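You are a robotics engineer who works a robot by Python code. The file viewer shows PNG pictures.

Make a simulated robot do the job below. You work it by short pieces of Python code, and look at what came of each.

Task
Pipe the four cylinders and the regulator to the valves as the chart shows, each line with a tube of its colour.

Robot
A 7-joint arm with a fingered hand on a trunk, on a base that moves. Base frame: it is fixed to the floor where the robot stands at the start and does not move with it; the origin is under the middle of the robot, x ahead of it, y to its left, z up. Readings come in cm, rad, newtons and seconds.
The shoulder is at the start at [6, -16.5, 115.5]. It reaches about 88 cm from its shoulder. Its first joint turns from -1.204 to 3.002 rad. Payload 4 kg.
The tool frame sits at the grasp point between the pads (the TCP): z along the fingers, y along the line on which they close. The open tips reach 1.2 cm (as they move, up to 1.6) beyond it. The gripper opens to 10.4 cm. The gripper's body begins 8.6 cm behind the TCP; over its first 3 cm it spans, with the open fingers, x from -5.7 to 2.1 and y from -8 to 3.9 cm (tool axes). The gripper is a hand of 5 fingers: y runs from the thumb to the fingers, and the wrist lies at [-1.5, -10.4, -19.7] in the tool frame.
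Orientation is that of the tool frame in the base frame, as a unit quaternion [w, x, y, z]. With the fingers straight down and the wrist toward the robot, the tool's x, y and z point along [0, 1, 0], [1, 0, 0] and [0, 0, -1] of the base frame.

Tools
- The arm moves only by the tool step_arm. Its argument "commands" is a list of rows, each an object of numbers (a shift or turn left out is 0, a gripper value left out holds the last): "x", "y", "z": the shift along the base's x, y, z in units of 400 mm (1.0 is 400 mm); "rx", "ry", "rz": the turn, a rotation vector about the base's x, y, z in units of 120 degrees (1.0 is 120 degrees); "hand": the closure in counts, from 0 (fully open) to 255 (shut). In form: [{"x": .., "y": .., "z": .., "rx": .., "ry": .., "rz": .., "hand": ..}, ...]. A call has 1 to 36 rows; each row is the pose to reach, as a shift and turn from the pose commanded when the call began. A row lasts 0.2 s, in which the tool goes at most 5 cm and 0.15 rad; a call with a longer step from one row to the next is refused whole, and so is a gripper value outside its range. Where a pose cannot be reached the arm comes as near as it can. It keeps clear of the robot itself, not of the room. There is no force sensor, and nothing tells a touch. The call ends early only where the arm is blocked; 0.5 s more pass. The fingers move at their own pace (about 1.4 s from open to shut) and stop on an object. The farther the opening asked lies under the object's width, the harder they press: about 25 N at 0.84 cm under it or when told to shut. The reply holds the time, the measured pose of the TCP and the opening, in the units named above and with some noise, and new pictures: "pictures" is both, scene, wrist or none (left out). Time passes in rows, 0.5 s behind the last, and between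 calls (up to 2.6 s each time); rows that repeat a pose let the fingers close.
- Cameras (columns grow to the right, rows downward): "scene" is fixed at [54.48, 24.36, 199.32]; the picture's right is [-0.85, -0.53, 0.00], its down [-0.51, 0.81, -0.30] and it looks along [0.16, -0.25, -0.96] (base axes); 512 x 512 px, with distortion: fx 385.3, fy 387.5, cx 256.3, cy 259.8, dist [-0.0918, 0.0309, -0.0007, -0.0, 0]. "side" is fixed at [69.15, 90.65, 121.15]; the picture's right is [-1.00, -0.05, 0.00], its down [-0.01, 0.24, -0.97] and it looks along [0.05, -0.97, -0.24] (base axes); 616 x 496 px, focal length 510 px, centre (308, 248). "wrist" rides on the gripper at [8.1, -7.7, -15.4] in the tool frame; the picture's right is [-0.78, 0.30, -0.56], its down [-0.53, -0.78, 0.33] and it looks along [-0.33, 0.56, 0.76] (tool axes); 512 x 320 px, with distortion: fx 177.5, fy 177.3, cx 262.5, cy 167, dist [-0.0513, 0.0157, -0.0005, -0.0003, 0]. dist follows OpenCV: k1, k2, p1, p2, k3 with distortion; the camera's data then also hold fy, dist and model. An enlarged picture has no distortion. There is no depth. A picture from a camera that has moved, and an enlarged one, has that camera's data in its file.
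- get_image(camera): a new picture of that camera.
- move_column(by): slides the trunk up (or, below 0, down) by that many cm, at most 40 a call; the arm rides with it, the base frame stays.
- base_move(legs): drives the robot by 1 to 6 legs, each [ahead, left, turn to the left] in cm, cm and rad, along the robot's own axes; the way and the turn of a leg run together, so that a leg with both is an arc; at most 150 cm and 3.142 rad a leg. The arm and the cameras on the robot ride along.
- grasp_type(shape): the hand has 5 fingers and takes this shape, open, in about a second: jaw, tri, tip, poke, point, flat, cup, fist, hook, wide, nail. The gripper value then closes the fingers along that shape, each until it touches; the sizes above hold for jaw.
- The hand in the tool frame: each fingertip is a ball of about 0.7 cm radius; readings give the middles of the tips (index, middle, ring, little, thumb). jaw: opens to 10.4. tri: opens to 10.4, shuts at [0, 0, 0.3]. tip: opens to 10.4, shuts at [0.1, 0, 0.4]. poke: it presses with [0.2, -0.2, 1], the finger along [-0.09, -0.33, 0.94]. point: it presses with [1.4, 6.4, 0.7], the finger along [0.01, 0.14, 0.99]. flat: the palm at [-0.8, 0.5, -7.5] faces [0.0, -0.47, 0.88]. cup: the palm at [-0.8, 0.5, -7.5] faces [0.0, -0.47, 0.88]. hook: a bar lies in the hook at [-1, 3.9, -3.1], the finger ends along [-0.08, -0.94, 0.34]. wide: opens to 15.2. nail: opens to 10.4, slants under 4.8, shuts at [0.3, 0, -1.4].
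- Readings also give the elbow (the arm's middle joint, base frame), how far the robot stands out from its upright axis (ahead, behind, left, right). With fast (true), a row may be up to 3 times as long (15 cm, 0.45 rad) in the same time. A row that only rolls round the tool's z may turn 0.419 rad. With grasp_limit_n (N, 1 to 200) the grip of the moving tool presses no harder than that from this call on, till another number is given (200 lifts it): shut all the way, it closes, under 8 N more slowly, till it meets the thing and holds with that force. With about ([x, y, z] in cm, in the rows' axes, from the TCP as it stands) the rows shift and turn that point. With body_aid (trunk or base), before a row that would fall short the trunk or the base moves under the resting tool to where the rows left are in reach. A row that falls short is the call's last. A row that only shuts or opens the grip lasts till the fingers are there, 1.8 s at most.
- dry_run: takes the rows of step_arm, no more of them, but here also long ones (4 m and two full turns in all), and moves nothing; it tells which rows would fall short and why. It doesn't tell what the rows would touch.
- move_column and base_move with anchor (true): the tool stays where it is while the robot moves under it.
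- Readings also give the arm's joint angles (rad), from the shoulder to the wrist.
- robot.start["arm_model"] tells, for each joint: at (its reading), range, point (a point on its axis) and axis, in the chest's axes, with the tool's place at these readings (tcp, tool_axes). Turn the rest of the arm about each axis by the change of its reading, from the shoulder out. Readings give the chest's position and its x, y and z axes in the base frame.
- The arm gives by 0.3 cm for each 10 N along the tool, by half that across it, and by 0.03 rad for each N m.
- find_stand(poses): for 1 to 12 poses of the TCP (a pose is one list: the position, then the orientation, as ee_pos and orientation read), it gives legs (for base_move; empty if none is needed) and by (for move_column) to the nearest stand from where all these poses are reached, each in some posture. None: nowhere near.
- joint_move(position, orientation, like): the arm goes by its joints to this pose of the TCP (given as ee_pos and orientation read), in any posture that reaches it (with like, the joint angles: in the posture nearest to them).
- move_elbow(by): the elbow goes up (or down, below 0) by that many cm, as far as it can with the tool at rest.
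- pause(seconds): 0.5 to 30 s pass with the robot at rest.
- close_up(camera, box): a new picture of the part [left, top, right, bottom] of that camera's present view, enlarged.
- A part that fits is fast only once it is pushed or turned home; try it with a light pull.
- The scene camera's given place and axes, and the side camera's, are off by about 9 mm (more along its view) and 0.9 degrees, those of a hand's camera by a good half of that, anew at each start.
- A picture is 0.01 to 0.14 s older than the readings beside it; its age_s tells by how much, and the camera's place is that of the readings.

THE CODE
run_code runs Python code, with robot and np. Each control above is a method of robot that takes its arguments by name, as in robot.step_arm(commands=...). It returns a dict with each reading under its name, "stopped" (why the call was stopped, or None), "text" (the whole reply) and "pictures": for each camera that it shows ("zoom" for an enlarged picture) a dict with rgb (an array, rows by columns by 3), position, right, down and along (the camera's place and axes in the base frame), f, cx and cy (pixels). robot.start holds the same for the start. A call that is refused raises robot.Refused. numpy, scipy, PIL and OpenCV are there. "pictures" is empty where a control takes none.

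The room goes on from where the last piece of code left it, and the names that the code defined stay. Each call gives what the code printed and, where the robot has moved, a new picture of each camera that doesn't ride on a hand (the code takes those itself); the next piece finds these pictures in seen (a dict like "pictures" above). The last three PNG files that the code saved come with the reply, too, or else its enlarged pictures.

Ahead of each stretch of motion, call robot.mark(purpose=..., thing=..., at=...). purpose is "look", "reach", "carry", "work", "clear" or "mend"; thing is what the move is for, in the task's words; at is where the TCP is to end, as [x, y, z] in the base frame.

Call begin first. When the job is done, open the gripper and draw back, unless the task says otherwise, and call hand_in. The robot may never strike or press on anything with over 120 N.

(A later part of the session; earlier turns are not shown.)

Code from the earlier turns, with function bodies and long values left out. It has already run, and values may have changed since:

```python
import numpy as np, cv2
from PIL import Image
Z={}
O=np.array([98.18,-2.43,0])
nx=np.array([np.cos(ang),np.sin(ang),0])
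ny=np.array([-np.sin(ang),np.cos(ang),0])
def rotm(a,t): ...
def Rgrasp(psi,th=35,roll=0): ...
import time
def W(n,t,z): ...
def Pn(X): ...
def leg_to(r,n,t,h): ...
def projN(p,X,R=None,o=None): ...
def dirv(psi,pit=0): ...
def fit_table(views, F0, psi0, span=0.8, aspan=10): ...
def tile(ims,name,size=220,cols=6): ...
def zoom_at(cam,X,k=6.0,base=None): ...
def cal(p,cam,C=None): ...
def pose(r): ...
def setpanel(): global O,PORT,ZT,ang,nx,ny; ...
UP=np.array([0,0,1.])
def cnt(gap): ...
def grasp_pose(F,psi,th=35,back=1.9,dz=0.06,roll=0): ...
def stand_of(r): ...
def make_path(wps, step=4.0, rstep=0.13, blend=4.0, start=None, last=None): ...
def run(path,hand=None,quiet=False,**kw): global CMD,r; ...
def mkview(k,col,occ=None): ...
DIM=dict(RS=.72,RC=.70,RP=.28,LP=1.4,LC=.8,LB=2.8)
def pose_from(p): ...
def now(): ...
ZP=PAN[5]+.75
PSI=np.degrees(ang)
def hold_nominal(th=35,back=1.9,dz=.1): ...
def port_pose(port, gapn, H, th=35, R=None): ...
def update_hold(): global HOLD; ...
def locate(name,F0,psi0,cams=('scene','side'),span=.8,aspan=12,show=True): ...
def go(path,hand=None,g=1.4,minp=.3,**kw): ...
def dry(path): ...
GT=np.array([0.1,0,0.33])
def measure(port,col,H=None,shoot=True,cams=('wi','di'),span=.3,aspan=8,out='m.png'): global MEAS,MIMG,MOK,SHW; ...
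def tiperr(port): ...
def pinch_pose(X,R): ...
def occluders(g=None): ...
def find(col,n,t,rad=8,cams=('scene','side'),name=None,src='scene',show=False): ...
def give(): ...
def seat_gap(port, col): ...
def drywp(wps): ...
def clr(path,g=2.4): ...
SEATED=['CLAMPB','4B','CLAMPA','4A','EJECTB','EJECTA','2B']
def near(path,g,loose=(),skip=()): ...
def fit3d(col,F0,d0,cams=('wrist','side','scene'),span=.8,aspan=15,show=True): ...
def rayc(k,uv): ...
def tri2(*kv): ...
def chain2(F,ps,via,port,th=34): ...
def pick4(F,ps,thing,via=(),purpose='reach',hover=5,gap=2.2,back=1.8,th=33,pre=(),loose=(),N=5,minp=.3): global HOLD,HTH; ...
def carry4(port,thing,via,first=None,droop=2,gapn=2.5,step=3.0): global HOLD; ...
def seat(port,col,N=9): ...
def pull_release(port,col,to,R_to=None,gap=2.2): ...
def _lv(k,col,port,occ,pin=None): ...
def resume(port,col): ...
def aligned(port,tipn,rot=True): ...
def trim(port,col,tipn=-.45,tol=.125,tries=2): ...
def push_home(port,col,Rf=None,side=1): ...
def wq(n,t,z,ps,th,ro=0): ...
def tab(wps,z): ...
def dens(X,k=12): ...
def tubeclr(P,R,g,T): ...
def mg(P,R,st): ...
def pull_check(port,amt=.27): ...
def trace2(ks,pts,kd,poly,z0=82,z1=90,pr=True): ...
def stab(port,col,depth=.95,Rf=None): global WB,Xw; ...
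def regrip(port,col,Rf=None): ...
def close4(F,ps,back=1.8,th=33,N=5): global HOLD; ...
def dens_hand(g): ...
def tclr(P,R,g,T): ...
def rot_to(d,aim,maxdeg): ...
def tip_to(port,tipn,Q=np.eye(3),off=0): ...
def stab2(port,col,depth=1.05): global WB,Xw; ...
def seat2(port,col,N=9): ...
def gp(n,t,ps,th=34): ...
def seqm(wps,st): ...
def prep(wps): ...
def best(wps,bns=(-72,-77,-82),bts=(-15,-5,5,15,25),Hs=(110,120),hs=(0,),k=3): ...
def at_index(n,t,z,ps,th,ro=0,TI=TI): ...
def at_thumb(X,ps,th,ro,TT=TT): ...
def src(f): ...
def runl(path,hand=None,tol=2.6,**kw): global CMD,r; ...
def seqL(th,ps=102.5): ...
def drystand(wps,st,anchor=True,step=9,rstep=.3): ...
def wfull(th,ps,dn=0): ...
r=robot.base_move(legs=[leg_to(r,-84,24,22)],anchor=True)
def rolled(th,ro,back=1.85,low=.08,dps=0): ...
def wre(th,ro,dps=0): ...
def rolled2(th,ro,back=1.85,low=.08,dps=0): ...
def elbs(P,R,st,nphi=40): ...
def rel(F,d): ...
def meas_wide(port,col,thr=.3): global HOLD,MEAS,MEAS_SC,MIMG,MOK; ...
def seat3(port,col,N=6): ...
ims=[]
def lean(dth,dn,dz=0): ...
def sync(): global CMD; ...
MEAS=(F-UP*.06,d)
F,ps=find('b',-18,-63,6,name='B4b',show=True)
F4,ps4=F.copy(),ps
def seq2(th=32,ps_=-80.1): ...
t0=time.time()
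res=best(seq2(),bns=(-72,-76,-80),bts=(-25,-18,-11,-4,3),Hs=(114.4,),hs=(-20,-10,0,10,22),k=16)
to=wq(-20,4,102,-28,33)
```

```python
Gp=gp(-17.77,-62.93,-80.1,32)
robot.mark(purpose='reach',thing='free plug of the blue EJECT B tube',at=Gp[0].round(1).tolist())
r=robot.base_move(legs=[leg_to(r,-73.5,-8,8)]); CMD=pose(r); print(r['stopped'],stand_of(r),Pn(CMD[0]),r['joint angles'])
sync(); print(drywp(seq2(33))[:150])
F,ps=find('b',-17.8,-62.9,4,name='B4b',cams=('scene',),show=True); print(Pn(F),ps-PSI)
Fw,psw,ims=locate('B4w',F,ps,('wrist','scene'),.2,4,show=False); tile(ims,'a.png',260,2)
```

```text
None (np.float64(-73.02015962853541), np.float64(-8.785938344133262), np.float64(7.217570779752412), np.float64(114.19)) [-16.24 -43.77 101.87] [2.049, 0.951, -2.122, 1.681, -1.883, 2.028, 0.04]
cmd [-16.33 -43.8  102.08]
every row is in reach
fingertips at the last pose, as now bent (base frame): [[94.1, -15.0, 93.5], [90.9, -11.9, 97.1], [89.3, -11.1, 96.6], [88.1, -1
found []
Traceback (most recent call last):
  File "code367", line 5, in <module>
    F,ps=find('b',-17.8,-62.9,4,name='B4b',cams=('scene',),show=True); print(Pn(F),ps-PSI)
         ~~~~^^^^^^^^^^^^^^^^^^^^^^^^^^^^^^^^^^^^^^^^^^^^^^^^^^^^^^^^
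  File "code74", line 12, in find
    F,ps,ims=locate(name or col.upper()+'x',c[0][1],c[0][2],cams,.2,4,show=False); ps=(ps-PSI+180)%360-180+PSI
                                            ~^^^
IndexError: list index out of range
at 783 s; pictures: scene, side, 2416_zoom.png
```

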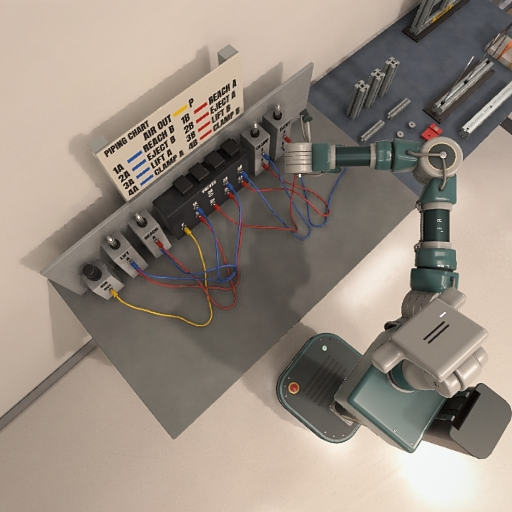

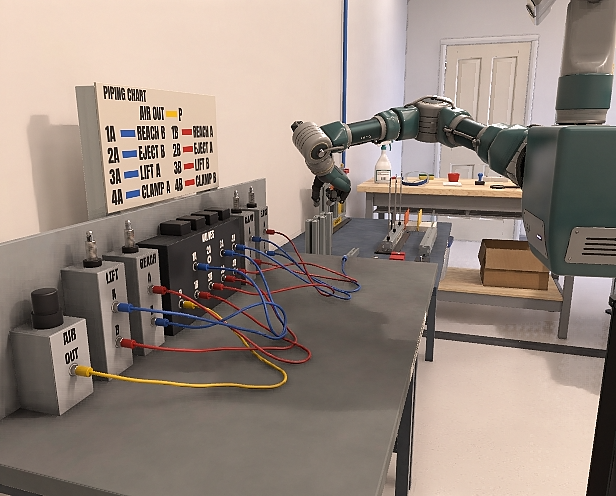

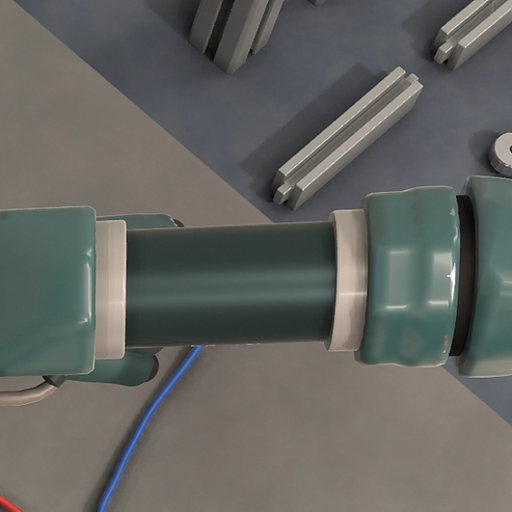

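```python
F,ps=F4.copy(),ps4
Fw,psw,ims=locate('B4w',F,ps,('wrist','side'),.4,6,show=False); tile(ims,'a.png',260,2); print(Pn(Fw),psw-PSI)
for th in (30,33,36):
    Pg,Rg=grasp_pose(F,ps,th,back=1.8,dz=0); path=make_path([(Pg+UP*5,Rg),(Pg,Rg)],step=3.6); near(path,2.2); print(clr(path,2.2))
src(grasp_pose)
```

```text
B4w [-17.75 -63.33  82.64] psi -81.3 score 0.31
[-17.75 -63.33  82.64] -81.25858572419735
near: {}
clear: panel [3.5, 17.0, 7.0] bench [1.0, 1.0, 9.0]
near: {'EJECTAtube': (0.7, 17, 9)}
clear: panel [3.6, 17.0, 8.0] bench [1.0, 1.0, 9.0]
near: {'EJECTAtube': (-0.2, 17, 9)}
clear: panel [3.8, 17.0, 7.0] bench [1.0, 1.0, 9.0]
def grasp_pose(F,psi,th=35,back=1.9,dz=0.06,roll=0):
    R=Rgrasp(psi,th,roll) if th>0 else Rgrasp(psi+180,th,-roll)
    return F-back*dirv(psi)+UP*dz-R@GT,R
at 783 s; pictures: a.png
```

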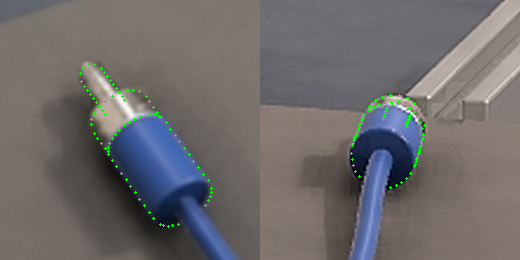

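```python
F=(F4+Fw)/2; ps=PSI-80.6; th=31; HTH=th; back=1.9
Pg,Rg=grasp_pose(F,ps,th,back=back,dz=.08)
robot.mark(purpose='reach',thing='free plug of the blue EJECT B tube',at=Pg.round(1).tolist())
path=make_path([(Pg+UP*6,Rg),(Pg+UP*.8,Rg)],step=3.6,rstep=.135,blend=4)+[(Pg+UP*.3,Rg),(Pg,Rg)]
near(path,2.2); go(path,cnt(2.2),2.2); time.sleep(.15)
Z['wl']=zoom_at('wrist',F,5); v=mkview('wl','b',occluders()); F3,ps3,s_=fit_table([v],F,ps,.5,8); d=dirv(ps); l=np.cross(UP,d)
Ps=np.array([now()[0] for _ in range(8)]); print('TCP-CMD',Pn(O+Ps.mean(0)-CMD[0]),Ps.std(0))
Pw=pose_from(Z['wl']); C=Pw[0]+Pw[1]@GT; al,la=(F3-C)@d-back,(F3-back*dirv(ps3)-C)@l
print('along %.2f left %.2f yaw %.1f score %.2f'%(al,la,ps3-ps,s_), 'tips z',[(Ps.mean(0)+CMD[1]@np.array(r['fingertips'][i]))[2]-ZP for i in (0,4)])
Image.fromarray(v.draw(F3,dirv(ps3),1.2)).save('l.png')
```

```text
near: {}
clear: panel [3.4, 17.0, 7.0] bench [1.1, 1.0, 11.0]
t 785.9 TCP(n,t,z) [-17.9  -60.92  83.38] gap 2.2 q [1.536, 0.867, -2.136, 0.827, -1.703, 1.752, 0.093] elb [-39. -46. 112.] H 114.44 stopped None | err [0.22 0.03 0.43] [ 0.05 -0.06  0.3 ]
TCP-CMD [0.11 0.12 0.28] [0. 0. 0.]
along 0.14 left -0.22 yaw -1.1 score 0.43 tips z [np.float64(0.28126954631177625), np.float64(0.30172353041041333)]
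at 786 s; pictures: scene, side, l.png
```

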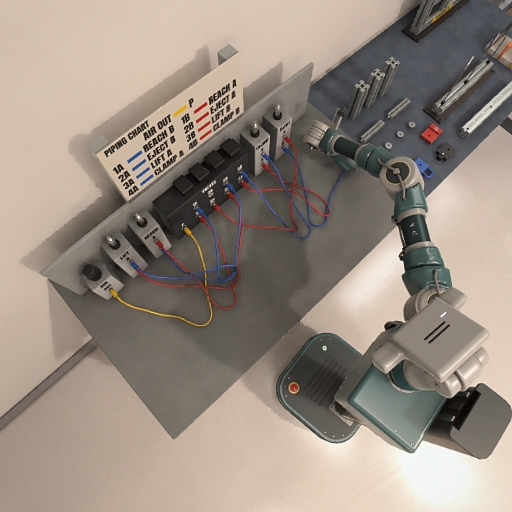

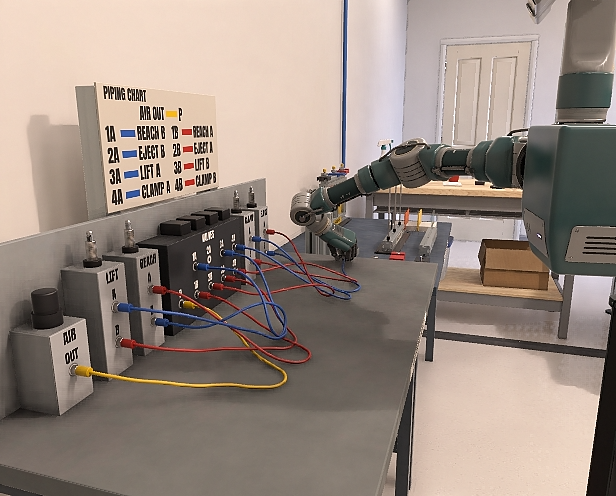

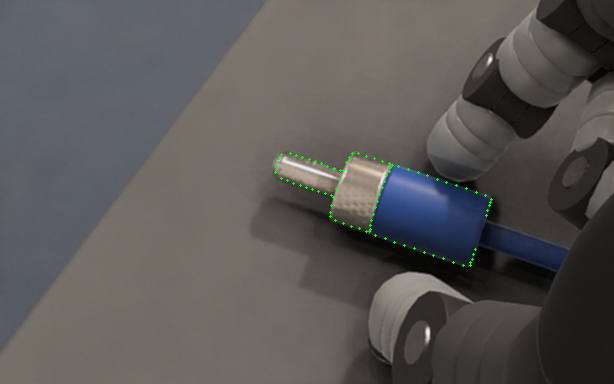

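```python
X=CMD[0]+CMD[1]@GT
Z['dA']=zoom_at('side',X,20); Image.fromarray(Z['dA']['rgb']).save('a.png')
v=mkview('dA','b'); Pm=now(); print(Pn(Pm[0]),Pn(CMD[0]))
t=np.array(r['fingertips']); print(projN(v.p,np.array([Pm[0]+Pm[1]@t[0],Pm[0]+Pm[1]@t[4],F3-2.8*dirv(ps3),F3]),v.R,v.o).round(0),v.pxcm if hasattr(v,'pxcm') else None)
print(robot.dry_run(commands=[{'x':0}])['text'],(CMD[0]+t@CMD[1].T).round(2))
```

```text
[-18.   -60.89  83.24] [-18.11 -61.01  82.95]
[[383. 288.]
 [184. 284.]
 [295. 311.]
 [309. 274.]] None
every row is in reach
fingertips at the last pose, as now bent (base frame): [[63.1, -56.7, 82.6], [65.6, -53.5, 86.6], [66.1, -51.7, 86.4], [66.4, -50.4, 86.4], [66.8, -56.9, 82.7]] [[ 63.09 -56.66  82.64]
 [ 65.55 -53.47  86.6 ]
 [ 66.07 -51.71  86.45]
 [ 66.43 -50.45  86.37]
 [ 66.78 -56.82  82.66]]
at 786 s; pictures: scene, side, a.png
```

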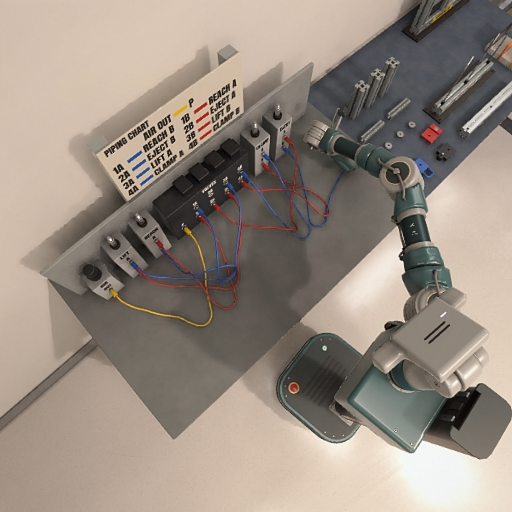

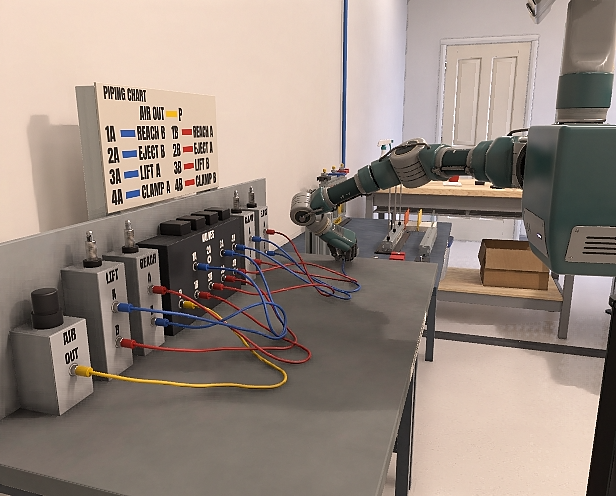

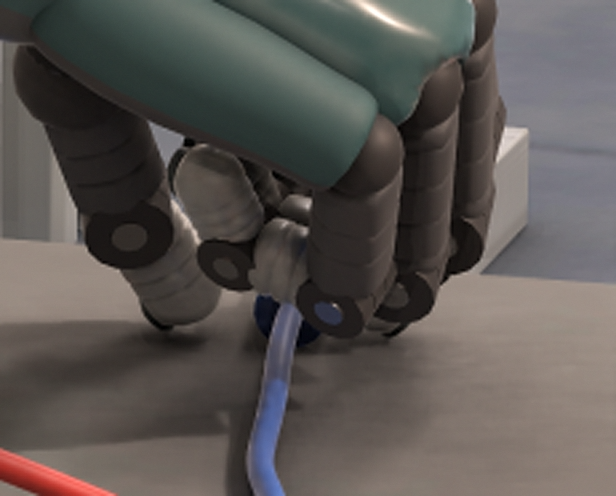

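```python
T=(CMD[0]-UP*.3-l*.16+d*.08,CMD[1]); run([T],cnt(2.2),quiet=True); time.sleep(.2)
Z['dA']=zoom_at('side',X,20); Image.fromarray(Z['dA']['rgb']).save('a.png')
v=mkview('dA','b'); Pm=now(); print(Pn(Pm[0]),Pn(pose(r)[0]),Pn(CMD[0]))
t=np.array(r['fingertips']); print(projN(v.p,np.array([Pm[0]+Pm[1]@t[0],Pm[0]+Pm[1]@t[4],F3-2.8*dirv(ps3),F3]),v.R,v.o).round(0), [(Pm[0]+Pm[1]@t[i])[2]-ZP for i in (0,4)])
```

```text
[-18.07 -60.96  82.97] [-18.07 -60.83  83.14] [-18.26 -61.11  82.65]
[[379. 300.]
 [189. 284.]
 [295. 311.]
 [309. 274.]] [np.float64(0.06661811016951447), np.float64(0.22053617392280955)]
at 787 s; pictures: scene, side, a.png
```

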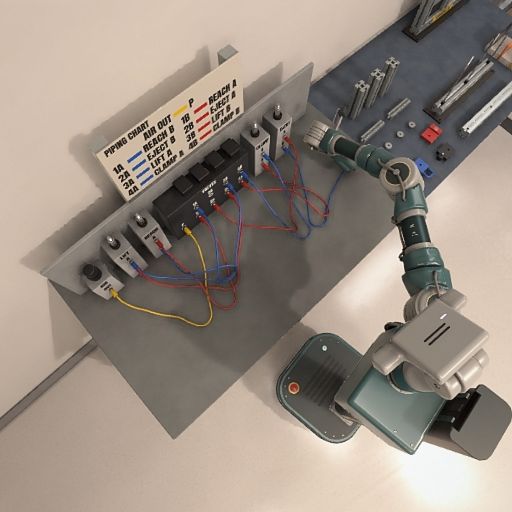

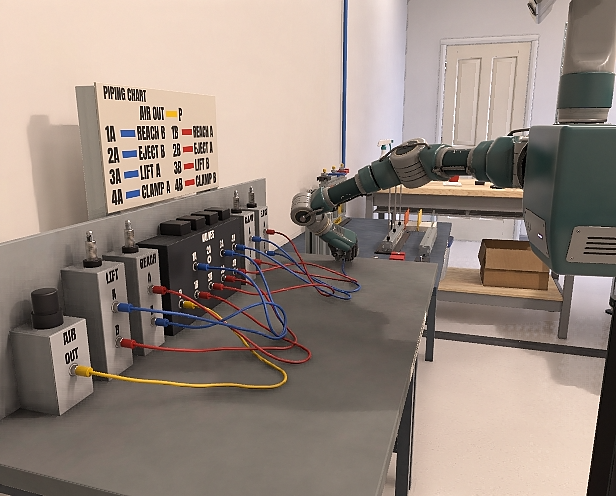

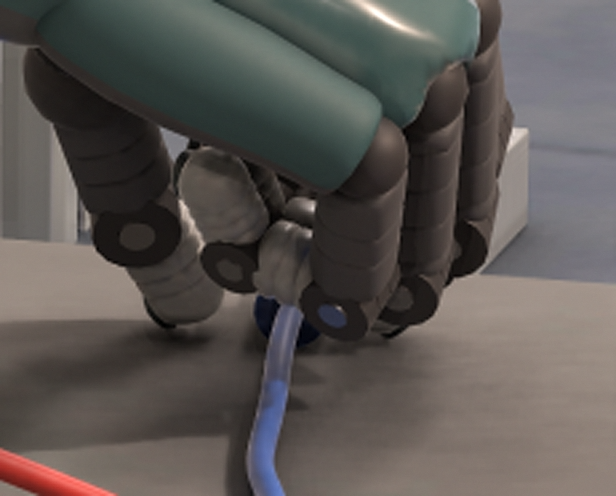

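```python
T=(CMD[0]+UP*.38,CMD[1]); run([T,T],[None,255],grasp_limit_n=5,quiet=True); t=r['fingertips']; print(t[0],t[4],Pn(pose(r)[0]))
if t[0][1]-t[4][1]>2.85:
    run([CMD],255,grasp_limit_n=7,quiet=True); t=r['fingertips']; print(t[0],t[4],Pn(pose(r)[0]))
time.sleep(.2)
Z['dA']=zoom_at('side',X,20); Image.fromarray(Z['dA']['rgb']).save('a.png')
Z['wl']=zoom_at('wrist',F,5); v=mkview('wl','b',occluders()); F3,ps3,s_=fit_table([v],F3,ps3,.4,6); Image.fromarray(v.draw(F3,dirv(ps3),1.2)).save('l.png'); u=rel(F3,dirv(ps3)); print(ps3-PSI,s_)
Hn=hold_nominal(31,1.9,.17); Qd=rotm([0,1,0],np.radians(10)); Hn=(GT+Qd@(Hn[0]+np.array([0,-.15,0])-GT),Qd@Hn[1]); Pp,Rp=port_pose('2A',2.6,Hn,25)
wps=[(CMD[0]+UP*4,CMD[1]),wq(-13,-55,92,-55,34),wq(-11,-42,97.5,-14,36),wq(-10.5,-27,98.5,12,33),wq(-9.5,-15.5,97.3,8,27),(Pp-nx*1.8+UP*.3,Rp),(Pp-nx*.3,Rp)]
path=make_path(wps,step=4.4,rstep=.14,blend=4)+[(Pp,Rp)]; print(len(path),Pn(Pp)); near(path,1.3); print(clr(path,1.3),dry(path)[:100])
```

```text
[0.13, 1.21, 0.54] [0.1, -1.38, 0.36] [-17.97 -60.95  83.31]
index back 1.76 left -1.33 up 0.24 dist 1.35
thumb back 1.92 left 1.26 up 0.37 dist 1.31
mid back 1.84 left -0.04 up 0.30 dist 0.31
-80.9904355585612 0.3813428049544451
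20 [ -4.74 -12.15  93.83]
near: {}
clear: panel [1.6, 18.0, 19.0] bench [2.9, 1.0, 0.0] every row is in reach
fingertips at the last pose, as now bent (base frame): [[90.5, -14.1, 93.4], [
at 787 s; pictures: scene, side, a.png, l.png
```

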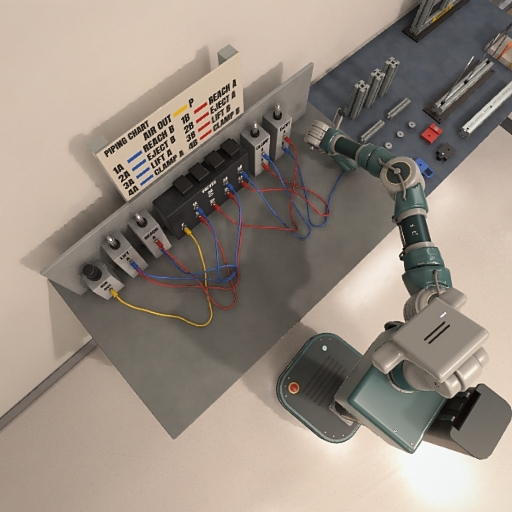

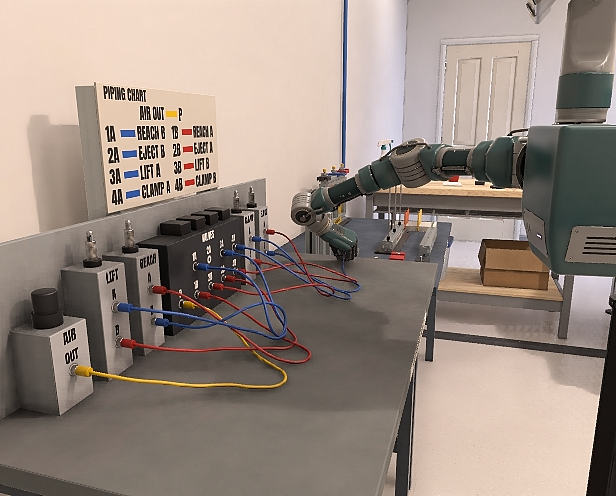

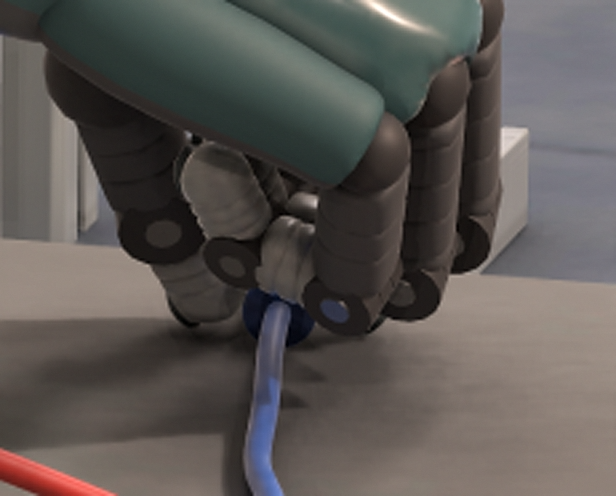

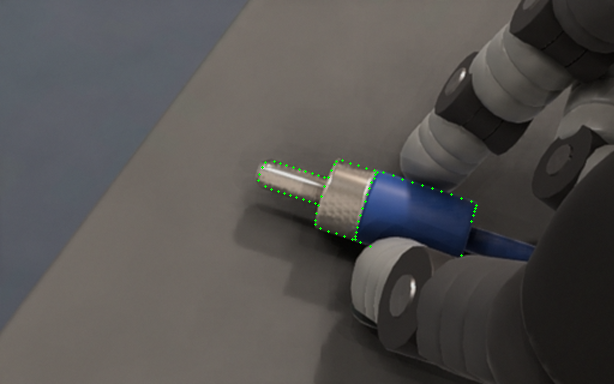

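```python
def seat4(port,col):
    ims=[]; ok=False; meas_wide(port,col); ims.append(MIMG)
    if MEAS_SC>=.25:
        robot.mark(purpose='work',thing='start the plug in '+port,at=(PORT[port]-nx*3).round(1).tolist())
        update_hold(); e=tiperr(port); d=MEAS[1]; yaw=np.degrees(np.arctan2(d@ny,d@nx)); Q=rotm([0,0,1],np.radians(-np.clip(yaw,-7,7)*.8))
        c=(ny*np.clip(e[1],-.06,.06)+UP*np.clip(e[2],-.06,.06))
        run([tip_to(port,-.8,Q,c),tip_to(port,-.5,Q,c)],quiet=True); time.sleep(.1)
        meas_wide(port,col,.26); ims.append(MIMG); print(r['t'])
        for i in range(2):
            if MEAS_SC<.23: break
            update_hold(); e=tiperr(port)
            if np.hypot(e[1],e[2])<.19: break
            run([tip_to(port,-.4,off=ny*np.clip(e[1]*.3,-.05,.05)+UP*np.clip(e[2]*.3,-.05,.05))],quiet=True); measure(port,col,out=None,span=.2,aspan=4); ims.append(MIMG); print(r['t'])
        e=tiperr(port)
        if MEAS_SC>=.23 and np.hypot(e[1],e[2])<.24:
            update_hold(); ok=stab2(port,col); ims.append(MIMG); print('stab',ok)
    Image.fromarray(np.vstack(ims[-4:])).save('a.png'); return ok
HOLD=Hn
robot.mark(purpose='carry',thing='blue plug to 2A',at=(Pp+nx*2.6).round(1).tolist())
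run(path,grasp_limit_n=4.5); time.sleep(.1); t=r['fingertips']; print(t[0],t[4])
assert t[0][1]-t[4][1]>1.9,'lost'
ok=seat4('2A','b'); print(ok,r['joint angles'],r['fingertips'])
```

```text
t 791.8 TCP(n,t,z) [ -4.72 -12.28  93.69] gap 0.91 q [1.794, 0.265, -2.049, 1.285, -1.874, 1.667, -0.305] elb [-32. -27. 121.] H 114.39 stopped None | err [-0.02 -0.13 -0.14] [0.05 0.06 0.01]
[0.12, 1.14, 0.43] [0.08, -1.33, 0.32]
2A tip [-1.4   0.06 -0.13] yaw 1.2 pitch 4.4 | pinch back 1.84 up 0.21 | match [0.71, 0.87] [-0.12  0.05 -0.03] fit [0.51 0.51 0.51]
2A tip [-0.47  0.12 -0.07] yaw 0.8 pitch 3.2 | pinch back 1.82 up 0.16 | match [0.61, 0.87] [-0.15  0.08 -0.04] fit [0.54 0.54 0.54]
792.6
2A tip [0.25 0.07 0.16] yaw 4.3 pitch 13.5 | pinch back 1.04 up 0.75 | match [0.84, 0.65] [-0.09 -0.02  0.02] fit [0.31 0.31 0.26]
in pinch [0.07, 0.76, 0.37] [0.04, -0.98, 0.21] 793.9
stab False
False [1.77, 0.213, -2.042, 1.119, -1.859, 1.656, -0.394] [[0.07, 0.76, 0.37], [-0.78, -0.37, -5.37], [-2.45, -0.61, -6.11], [-3.63, -0.71, -6.69], [0.04, -0.98, 0.21]]
at 794 s; pictures: scene, side, m.png, a.png
```

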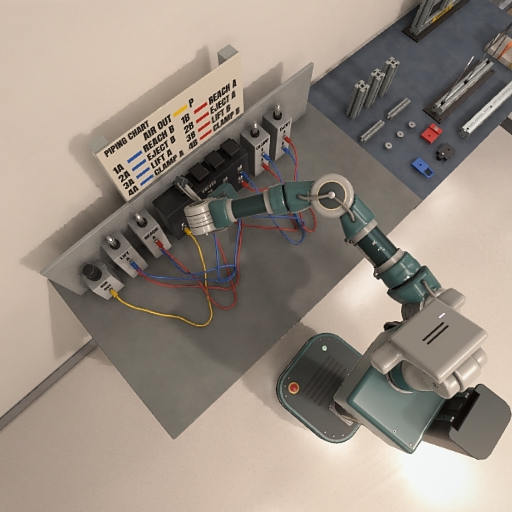

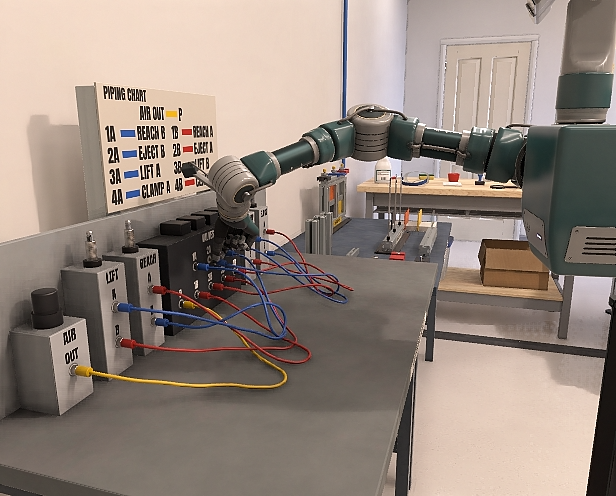

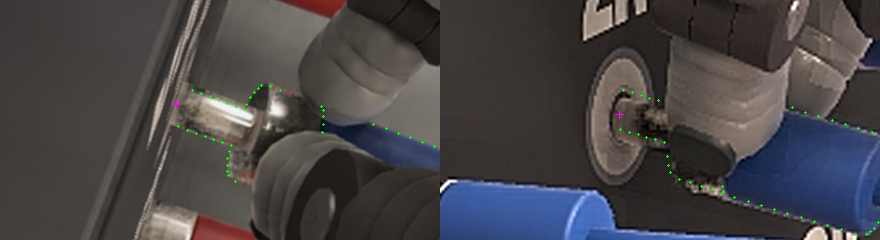

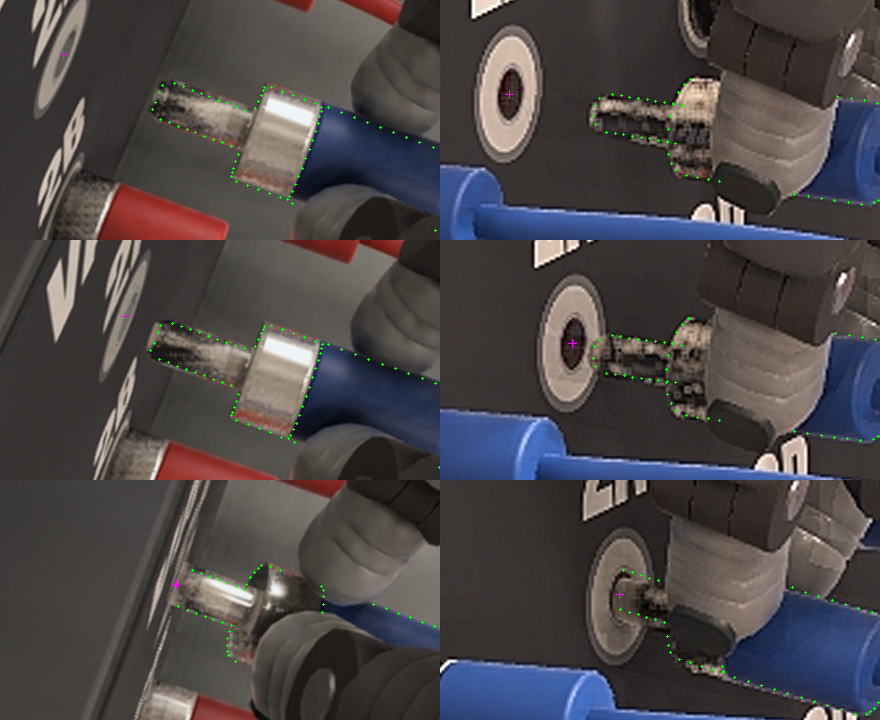

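```python
port='2A'; d0=dirv(PSI+3,12); F0=PORT[port]+UP*.08-d0*(DIM['LP']-.27)
T=pinch_pose(F0-2.05*d0+UP*.04,Rgrasp(PSI+2,44)); tail=make_path([T],step=.9,rstep=.13); near(tail,2.4); print(len(tail),drywp([T,wq(-1,-11.5,93.8,0,38)])[:30])
robot.mark(purpose='work',thing='firm grip on the plug in 2A',at=T[0].round(1).tolist())
run([CMD]+tail,cnt(2.4),quiet=True); time.sleep(.1)
measure(port,'b',(CMD[1].T@(F0-CMD[0]),CMD[1].T@d0),span=.3,aspan=7,out='m.png'); u=rel(*MEAS); print(r['joint angles'],give()@np.array([nx,ny,UP]).T)
```

```text
near: {'3A': (1.4, 1, 1)}
5 every row is in reach
fingerti
2A tip [0.67 0.1  0.17] yaw 3.4 pitch 16.4 | pinch back 2.50 up 0.31 | match [0.86, 0.79] [-0.07 -0.01 -0.02] fit [0.14 0.14 0.13]
index back 2.47 left -1.99 up 0.17 dist 2.00
thumb back 2.40 left 1.78 up 0.44 dist 1.83
mid back 2.44 left -0.11 up 0.31 dist 0.33
[1.785, 0.291, -2.138, 1.457, -2.142, 1.588, 0.033] [ 0.29 -0.11  0.24]
at 796 s; pictures: scene, side, m.png
```

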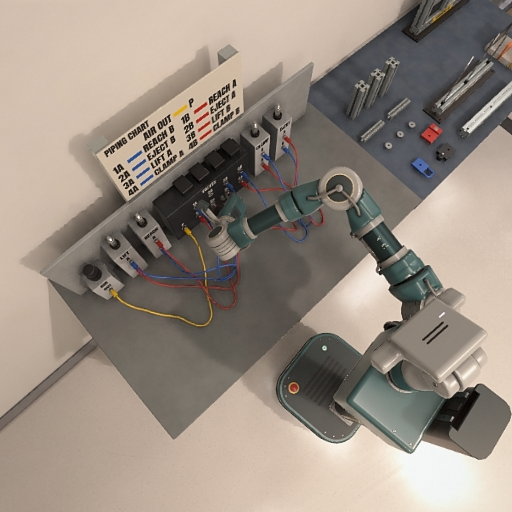

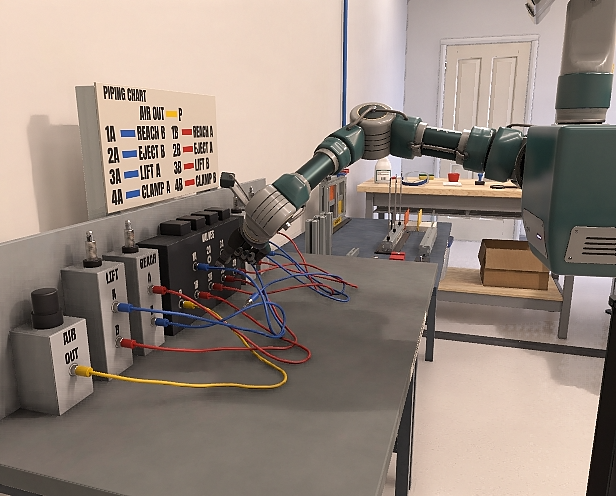

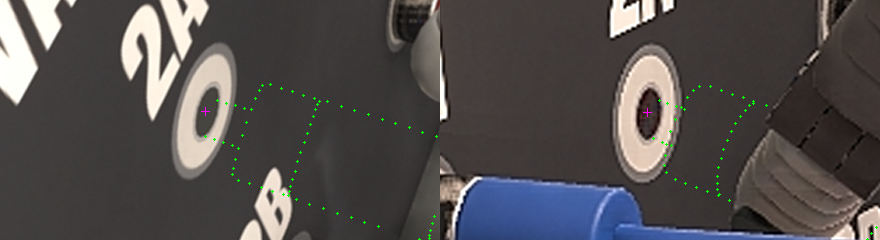

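```python
Z['dA']=zoom_at('side',W(-8,-15,89),7); Z['wA']=zoom_at('wrist',W(-7,-15,89),2.2); Z['sA']=zoom_at('scene',W(-12,-24,88),4)
Image.fromarray(Z['dA']['rgb']).save('a.png'); Image.fromarray(Z['wA']['rgb']).resize((1024,640),Image.LANCZOS).save('b.png'); Image.fromarray(Z['sA']['rgb']).save('c.png')
```

```text
at 796 s; pictures: a.png, b.png, c.png
```

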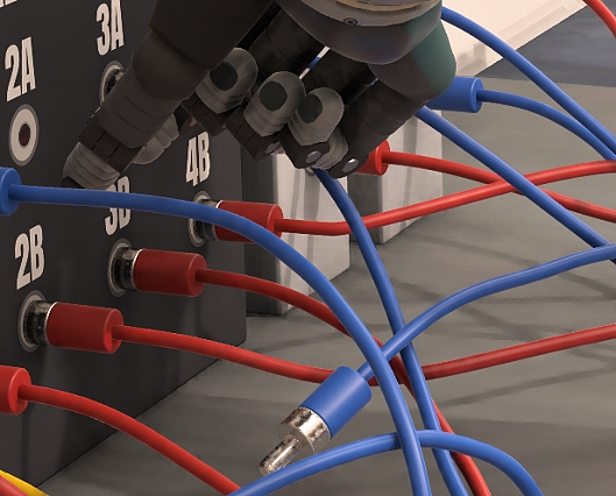

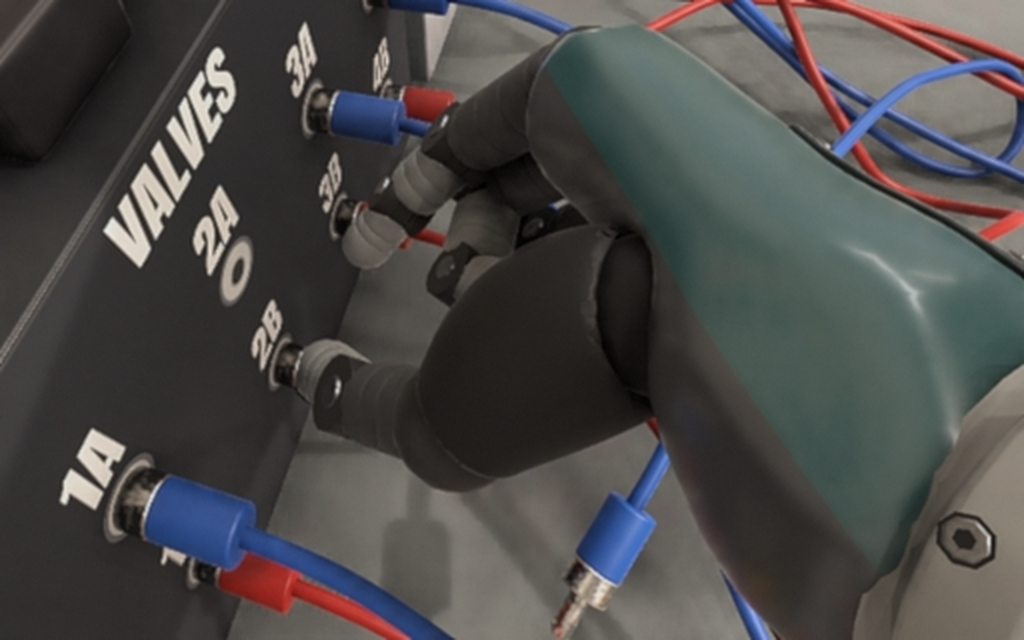

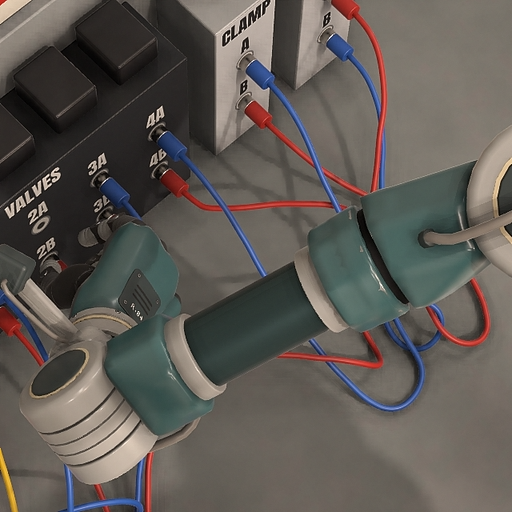

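```python
Xt,e1=tri2(('dA',(266,468)),('wA',(279,316))); Xc,e2=tri2(('dA',(298,437)),('wA',(290,296))); Xr,e3=tri2(('dA',(358,380)),('wA',(316,253))); print(Pn(Xt),e1,Pn(Xc),e2,Pn(Xr),e3)
d0=(Xt-Xr)/np.linalg.norm(Xt-Xr); F,d=fit3d('b',Xc,d0,cams=('wrist','side'),span=.4,aspan=10)
Z['wB']=robot.get_image(camera='wrist')['pictures']['wrist']; Z['wB']=zoom_at('wrist',W(-12,-6,88),1.3); Z['dB']=zoom_at('side',W(-13,-6,88),4.5)
Image.fromarray(Z['dB']['rgb']).save('a.png'); Image.fromarray(Z['wB']['rgb']).resize((1024,640),Image.LANCZOS).save('b.png')
```

```text
[-9.84 -7.47 85.3 ] [0.05, 0.05] [-10.29  -8.58  85.91] [0.13, 0.13] [-11.25 -10.96  86.99] [0.11, 0.11]
[-10.37  -8.52  85.8 ] psi 71.8 pitch -23.0 [np.float64(0.744), np.float64(0.732)]
at 796 s; pictures: l.png, a.png, b.png
```

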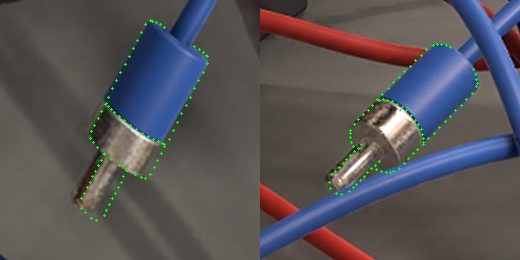

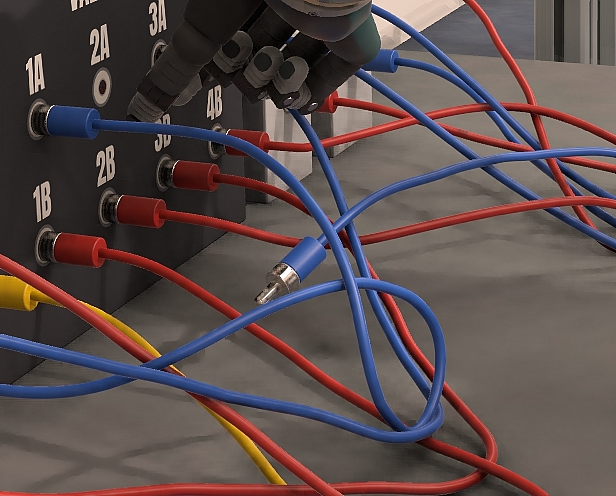

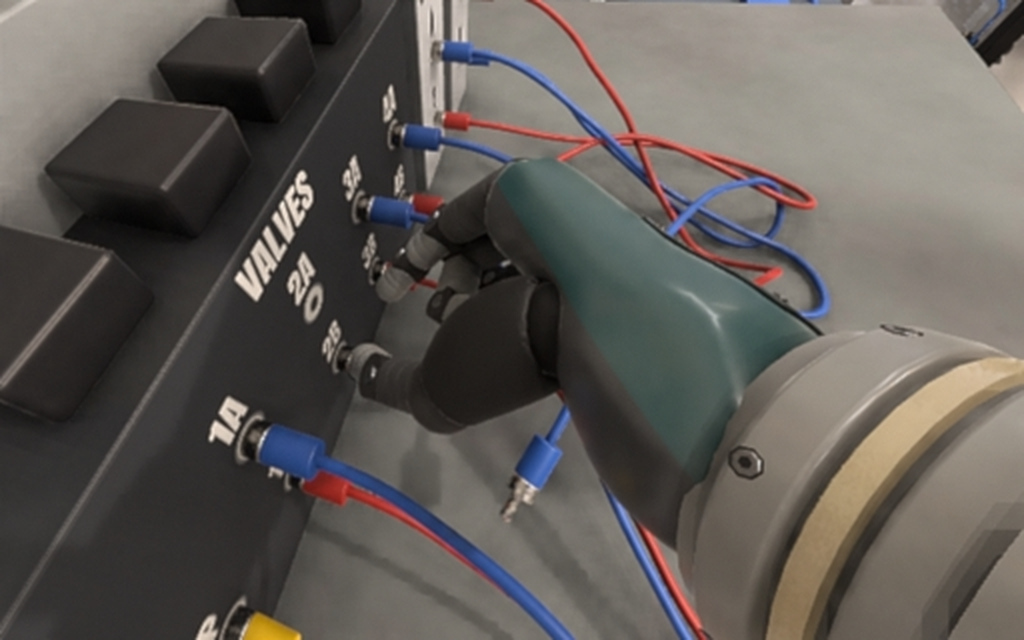

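```python
vS=mkview('dB','b'); oS=cal(Z['sT1'],'scene')[1]
def tr_top(px,poly,z0=82.1,z1=95):
    poly=np.array(poly,float); dense=np.vstack([np.linspace(a,b,30) for a,b in zip(poly[:-1],poly[1:])]); out=[]
    for x,y in px:
        G_=W(3-y/10,45-x/10,ZP-.3); dd=(G_-oS); zs=np.arange(z0,z1,.02); X=oS+dd*((zs-oS[2])/dd[2])[:,None]
        q=projN(vS.p,X,vS.R,vS.o); e=np.linalg.norm(q[:,None]-dense[None],axis=2).min(1); i=e.argmin(); out.append(X[i]); print((x,y),Pn(X[i]).round(1),e[i].round(1))
    return np.array(out)
print('3A'); T3=tr_top([(660,50),(640,85),(620,106),(600,125),(575,146),(550,168),(525,192),(500,215)],[(225,62),(270,90),(292,110),(305,128),(322,160),(338,200),(352,240),(365,280),(380,315),(405,355),(430,390),(440,415)])
print('1A'); T1=tr_top([(530,40),(515,90),(490,130),(460,170),(435,205)],[(95,124),(140,127),(200,134),(250,150),(290,182),(320,215),(343,260),(358,310),(367,365),(380,405)])
print('2B'); T2=tr_top([(585,60),(595,110),(615,145),(650,185),(690,230)],[(160,214),(210,222),(260,236),(310,243),(360,239),(430,227),(500,212),(560,203),(616,203)])
print('3B'); T3b=tr_top([(642,60),(620,110),(590,140),(550,175),(510,215)],[(215,177),(260,186),(300,205),(335,230),(365,265),(395,315),(425,365),(470,415),(490,450)])
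print('1B'); T1b=tr_top([(517,60),(510,120),(495,175),(470,230)],[(100,251),(150,265),(200,295),(260,333),(320,378),(400,430),(470,460)])
print('1A outer (wrist)'); trace2('wB',[(175,240),(210,258),(245,283),(275,312)],'dB',[(95,124),(140,127),(200,134),(250,150),(290,182),(320,215),(343,260),(358,310)],z0=84,z1=95)
print('3A outer (wrist)'); trace2('wB',[(307,250),(322,278),(342,315)],'dB',[(338,200),(352,240),(365,280),(380,315),(405,355),(430,390),(440,415)],z0=82,z1=90)
```

```text
3A
(660, 50) [ -6.  -17.9  92.3] 0.2
(640, 85) [ -8.6 -16.6  90.6] 0.2
(620, 106) [-10.1 -15.1  89.4] 0.2
(600, 125) [-11.5 -13.5  88.1] 0.3
(575, 146) [-13.  -11.4  86.8] 0.2
(550, 168) [-14.7  -9.4  85.4] 0.1
(525, 192) [-16.7  -7.1  84.3] 0.2
(500, 215) [-18.8  -4.8  83.6] 0.2
1A
(530, 40) [-5.6 -5.8 93.6] 0.2
(515, 90) [-10.2  -4.4  93.7] 0.7
(490, 130) [-13.6  -2.2  93.2] 0.6
(460, 170) [-16.8   0.3  91.7] 0.5
(435, 205) [-19.    2.1  87.8] 0.4
2B
(585, 60) [ -4.9 -12.3  87.2] 0.8
(595, 110) [ -9.4 -13.5  86.2] 0.8
(615, 145) [-12.7 -15.5  86.2] 0.3
(650, 185) [-16.7 -18.7  86.5] 0.9
(690, 230) [-21.  -22.6  86.4] 0.2
3B
(642, 60) [ -5.  -17.7  87.4] 0.7
(620, 110) [ -9.5 -15.8  86.5] 0.1
(590, 140) [-12.2 -13.   86.2] 0.4
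(550, 175) [-15.4  -9.4  85.3] 0.4
(510, 215) [-18.8  -5.8  83.6] 0.2
1B
(517, 60) [-4.9 -5.8 87.3] 0.7
(510, 120) [-9.9 -5.5 85.1] 0.2
(495, 175) [-14.7  -4.4  83.1] 0.6
(470, 230) [-19.9  -2.   82.1] 1.2
1A outer (wrist)
(175, 240) [-4.11 -5.79 93.62] 0.8
(210, 258) [-6.69 -5.51 93.68] 0.1
(245, 283) [-9.02 -4.92 93.74] 0.4
(275, 312) [-10.81  -4.15  93.64] 0.6
3A outer (wrist)
(307, 250) [-14.28  -9.51  86.12] 0.2
(322, 278) [-14.31  -7.13  89.96] 0.0
(342, 315) [-17.39  -5.8   84.62] 0.2
at 796 s; pictures: none, as the robot has not moved
```

```python
Xr=F-2.8*d; nrm=np.cross(UP,dirv(PSI+68)); B4=[Xr]
for uv in [(335,229),(350,212),(380,192),(430,174),(490,160)]:
    o,dd=rayc('dB',uv); X=o+dd*((Xr-o)@nrm)/(dd@nrm); B4.append(X); print(Pn(X).round(1))
B4=np.array(B4)
print('far'); trace2('wB',[(336,116),(350,100),(372,91)],'dB',[(430,174),(490,160),(550,155),(616,153)],z0=83,z1=93)
T3f=np.vstack([W(-2.8,-18,93.5),T3]); T1f=np.vstack([W(-2.8,-6,93.5),T1]); T2f=np.vstack([W(-2.8,-12,87.5),T2]); T3bf=np.vstack([W(-2.8,-18,87.5),T3b]); T1bf=np.vstack([W(-2.8,-6,87.5),T1b])
STR={'3A':T3f,'1A':T1f,'2B':T2f,'3B':T3bf,'1B':T1bf,'B4':B4}; SD={k:dens(v_) for k,v_ in STR.items()}
def allclr(P,R,g):
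    C,rr=dens_hand(g); X=P+C@R.T
    return {k:round(float((np.linalg.norm(X[:,None]-v_[None],axis=2).min(1)-rr).min()-.22),2) for k,v_ in SD.items()}
def gripR(relp,ro,sk):
    # hand frame about the plug: rel. pitch, roll about the plug's axis, skew about the plug's up
    l=np.cross(UP,d); l/=np.linalg.norm(l); u0=np.cross(d,l); Rr=rotm(d,np.radians(ro)); u=Rr@u0; dd=rotm(u,np.radians(sk))@d
    c,s=np.cos(np.radians(relp)),np.sin(np.radians(relp)); z=-c*u+s*dd; x=c*dd+s*u
    return np.array([x,np.cross(z,x),z]).T,u
out=[]
for relp in (16,22,28,34):
  for ro in (-30,-20,-10,0,10):
    for sk in (-10,0,8):
      for back in (1.8,2.0):
        R,u=gripR(relp,ro,sk); P,_=pinch_pose(F-back*d,R); c=allclr(P,R,2.0)
        out.append((min(c.values()),relp,ro,sk,back,c))
out.sort(key=lambda a:-a[0])
for o_ in out[:8]+[o for o in out if o[1]==28][:6]+[o for o in out if o[1]==34][:3]: print(o_)
```

```text
[-11.7 -12.3  87.4]
[-12.1 -13.2  88. ]
[-12.8 -15.1  88.5]
[-14.2 -18.4  88.6]
[-15.8 -22.6  88.2]
far
(336, 116) [-16.67 -24.68  87.84] 0.2
(350, 100) [-18.66 -28.44  87.12] 0.1
(372, 91) [-20.97 -29.94  87.72] 18.0
(0.81, 16, 0, -10, 1.8, {'3A': 0.81, '1A': 2.16, '2B': 1.37, '3B': 1.4, '1B': 3.77, 'B4': 0.9})
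(0.78, 16, 10, -10, 1.8, {'3A': 0.78, '1A': 1.7, '2B': 0.92, '3B': 1.61, '1B': 3.77, 'B4': 0.9})
(0.69, 16, 10, 0, 1.8, {'3A': 0.69, '1A': 2.41, '2B': 1.15, '3B': 1.44, '1B': 4.06, 'B4': 0.95})
(0.68, 16, 10, -10, 2.0, {'3A': 0.68, '1A': 1.9, '2B': 0.83, '3B': 1.5, '1B': 3.97, 'B4': 0.84})
(0.66, 22, 0, -10, 1.8, {'3A': 0.66, '1A': 3.02, '2B': 1.32, '3B': 1.39, '1B': 3.77, 'B4': 0.91})
(0.65, 16, 0, -10, 2.0, {'3A': 0.65, '1A': 2.35, '2B': 1.3, '3B': 1.28, '1B': 3.97, 'B4': 0.84})
(0.62, 16, 10, 0, 2.0, {'3A': 0.62, '1A': 2.6, '2B': 1.02, '3B': 1.34, '1B': 4.26, 'B4': 0.86})
(0.61, 22, 0, -10, 2.0, {'3A': 0.61, '1A': 3.21, '2B': 1.25, '3B': 1.26, '1B': 3.97, 'B4': 0.84})
(0.45, 28, -10, -10, 1.8, {'3A': 0.45, '1A': 4.32, '2B': 1.69, '3B': 1.08, '1B': 3.79, 'B4': 0.91})
(0.33, 28, 0, 0, 1.8, {'3A': 0.33, '1A': 4.09, '2B': 1.39, '3B': 1.19, '1B': 4.07, 'B4': 0.94})
(0.31, 28, -10, -10, 2.0, {'3A': 0.31, '1A': 4.52, '2B': 1.59, '3B': 0.98, '1B': 3.99, 'B4': 0.84})
(0.22, 28, -10, 0, 1.8, {'3A': 0.22, '1A': 3.99, '2B': 1.84, '3B': 0.92, '1B': 4.09, 'B4': 0.94})
(0.21, 28, 0, 0, 2.0, {'3A': 0.21, '1A': 4.29, '2B': 1.3, '3B': 1.08, '1B': 4.27, 'B4': 0.86})
(0.17, 28, 0, -10, 1.8, {'3A': 0.17, '1A': 3.87, '2B': 1.26, '3B': 1.38, '1B': 3.77, 'B4': 0.91})
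(0.15, 34, -10, 0, 1.8, {'3A': 0.15, '1A': 4.7, '2B': 1.78, '3B': 0.87, '1B': 4.09, 'B4': 0.8})
(0.12, 34, -10, -10, 2.0, {'3A': 0.12, '1A': 5.28, '2B': 1.56, '3B': 0.92, '1B': 3.99, 'B4': 0.75})
(0.1, 34, -10, -10, 1.8, {'3A': 0.1, '1A': 5.1, '2B': 1.64, '3B': 1.02, '1B': 3.79, 'B4': 0.72})
at 796 s; pictures: none, as the robot has not moved
```

```python
Rg,u=gripR(26,-4,-7); Pg,_=pinch_pose(F-1.85*d,Rg); print(Pn(Pg),allclr(Pg,Rg,2.0),allclr(Pg,Rg,1.15))
path=make_path([(W(-8,-11.5,95.5),Rgrasp(PSI+28,24,-2)),(Pg+UP*5.5+d*.3,Rg),(Pg+u*.8,Rg)],step=3,rstep=.135,blend=2.5)+[(Pg+u*.3,Rg),(Pg,Rg)]
cs=[allclr(P,R,2.0) for P,R in path]; print({k:min((c[k],i) for i,c in enumerate(cs)) for k in SD}); near(path,2.0); print(clr(path,2.0),len(path)); print(dry(path)[:200])
print(drywp([(Pg+UP*5,Rg),(Pg,Rg),wq(-10,-11.5,91,55,10),wq(-7,-12,94,10,20),wq(-4.5,-12,93.8,0,20),wq(-1.5,-12,93.8,0,14)])[:200])
elbs(Pg,Rg,stand_of(r))
```

```text
[-10.98 -10.23  86.84] {'3A': 0.48, '1A': 4.05, '2B': 1.49, '3B': 1.22, '1B': 3.92, 'B4': 0.94} {'3A': 0.48, '1A': 4.05, '2B': 1.71, '3B': 1.36, '1B': 3.94, 'B4': 0.59}
{'3A': (0.48, 14), '1A': (2.07, 0), '2B': (1.49, 14), '3B': (1.22, 14), '1B': (3.91, 13), 'B4': (0.94, 14)}
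near: {'2Btube': (0.3, 1, 14)}
clear: panel [2.6, 0.0, 0.0] bench [5.1, 5.0, 14.0] 15
every row is in reach
fingertips at the last pose, as now bent (base frame): [[86.5, -10.5, 86.6], [83.6, -9.7, 91.4], [82.2, -10.8, 92.0], [81.4, -11.6, 92.7], [83.6, -8.1, 86.4]]
every row is in reach
fingertips at the last pose, as now bent (base frame): [[93.3, -15.4, 93.4], [91.9, -12.6, 98.1], [90.2, -11.9, 98.5], [89.1, -11.5, 98.9], [94.3, -11.7, 93.6]]
    [-35. -23. 131.] -0.14 [ 2.13  0.11 -2.71  1.75 -1.99  0.8  -0.78]
    [-34. -26. 129.] -0.03 [ 2.08  0.21 -2.59  1.75 -2.04  0.92 -0.85]
    [-34. -29. 127.] 0.1 [ 2.01  0.31 -2.47  1.75 -2.1   1.02 -0.92]
    [-33. -32. 124.] 0.23 [ 1.92  0.39 -2.34  1.75 -2.16  1.13 -0.99]
    [-33. -34. 121.] 0.38 [ 1.83  0.47 -2.19  1.75 -2.23  1.23 -1.07]
    [-33. -36. 118.] 0.53 [ 1.71  0.53 -2.03  1.75 -2.3   1.32 -1.15]
    [-34. -37. 114.] 0.48 [ 1.58  0.57 -1.86  1.75 -2.38  1.41 -1.24]
    [-34. -38. 110.] 0.4 [ 1.45  0.59 -1.68  1.75 -2.46  1.49 -1.34]
    [-35. -38. 107.] 0.3 [ 1.3   0.6  -1.49  1.75 -2.56  1.57 -1.44]
    [-36. -37. 103.] 0.2 [ 1.17  0.58 -1.31  1.75 -2.66  1.63 -1.54]
    [-37. -36. 100.] 0.1 [ 1.04  0.54 -1.14  1.75 -2.76  1.68 -1.65]
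    [-38. -35.  96.] -0.01 [ 0.92  0.48 -0.98  1.75 -2.88  1.72 -1.77]
    [-40. -33.  93.] -0.13 [ 0.82  0.41 -0.83  1.75 -2.99  1.75 -1.9 ]
    [-51.  -8.  88.] -0.04 [ 0.49 -0.44  0.07  1.75  2.42  1.45 -2.82]
    [-44. -25.  87.] -0.07 [ 0.6   0.13 -0.45  1.75  2.93  1.73 -2.27]
    [-50. -11.  87.] 0.08 [ 0.49 -0.33 -0.04  1.75  2.51  1.53 -2.72]
    [-46. -21.  86.] 0.05 [ 0.56  0.02 -0.35  1.75  2.82  1.7  -2.39]
    [-48. -15.  86.] 0.19 [ 0.5  -0.21 -0.14  1.75  2.6   1.6  -2.62]
    [-47. -18.  86.] 0.16 [ 0.52 -0.09 -0.24  1.75  2.71  1.66 -2.51]
at 796 s; pictures: scene, side
```

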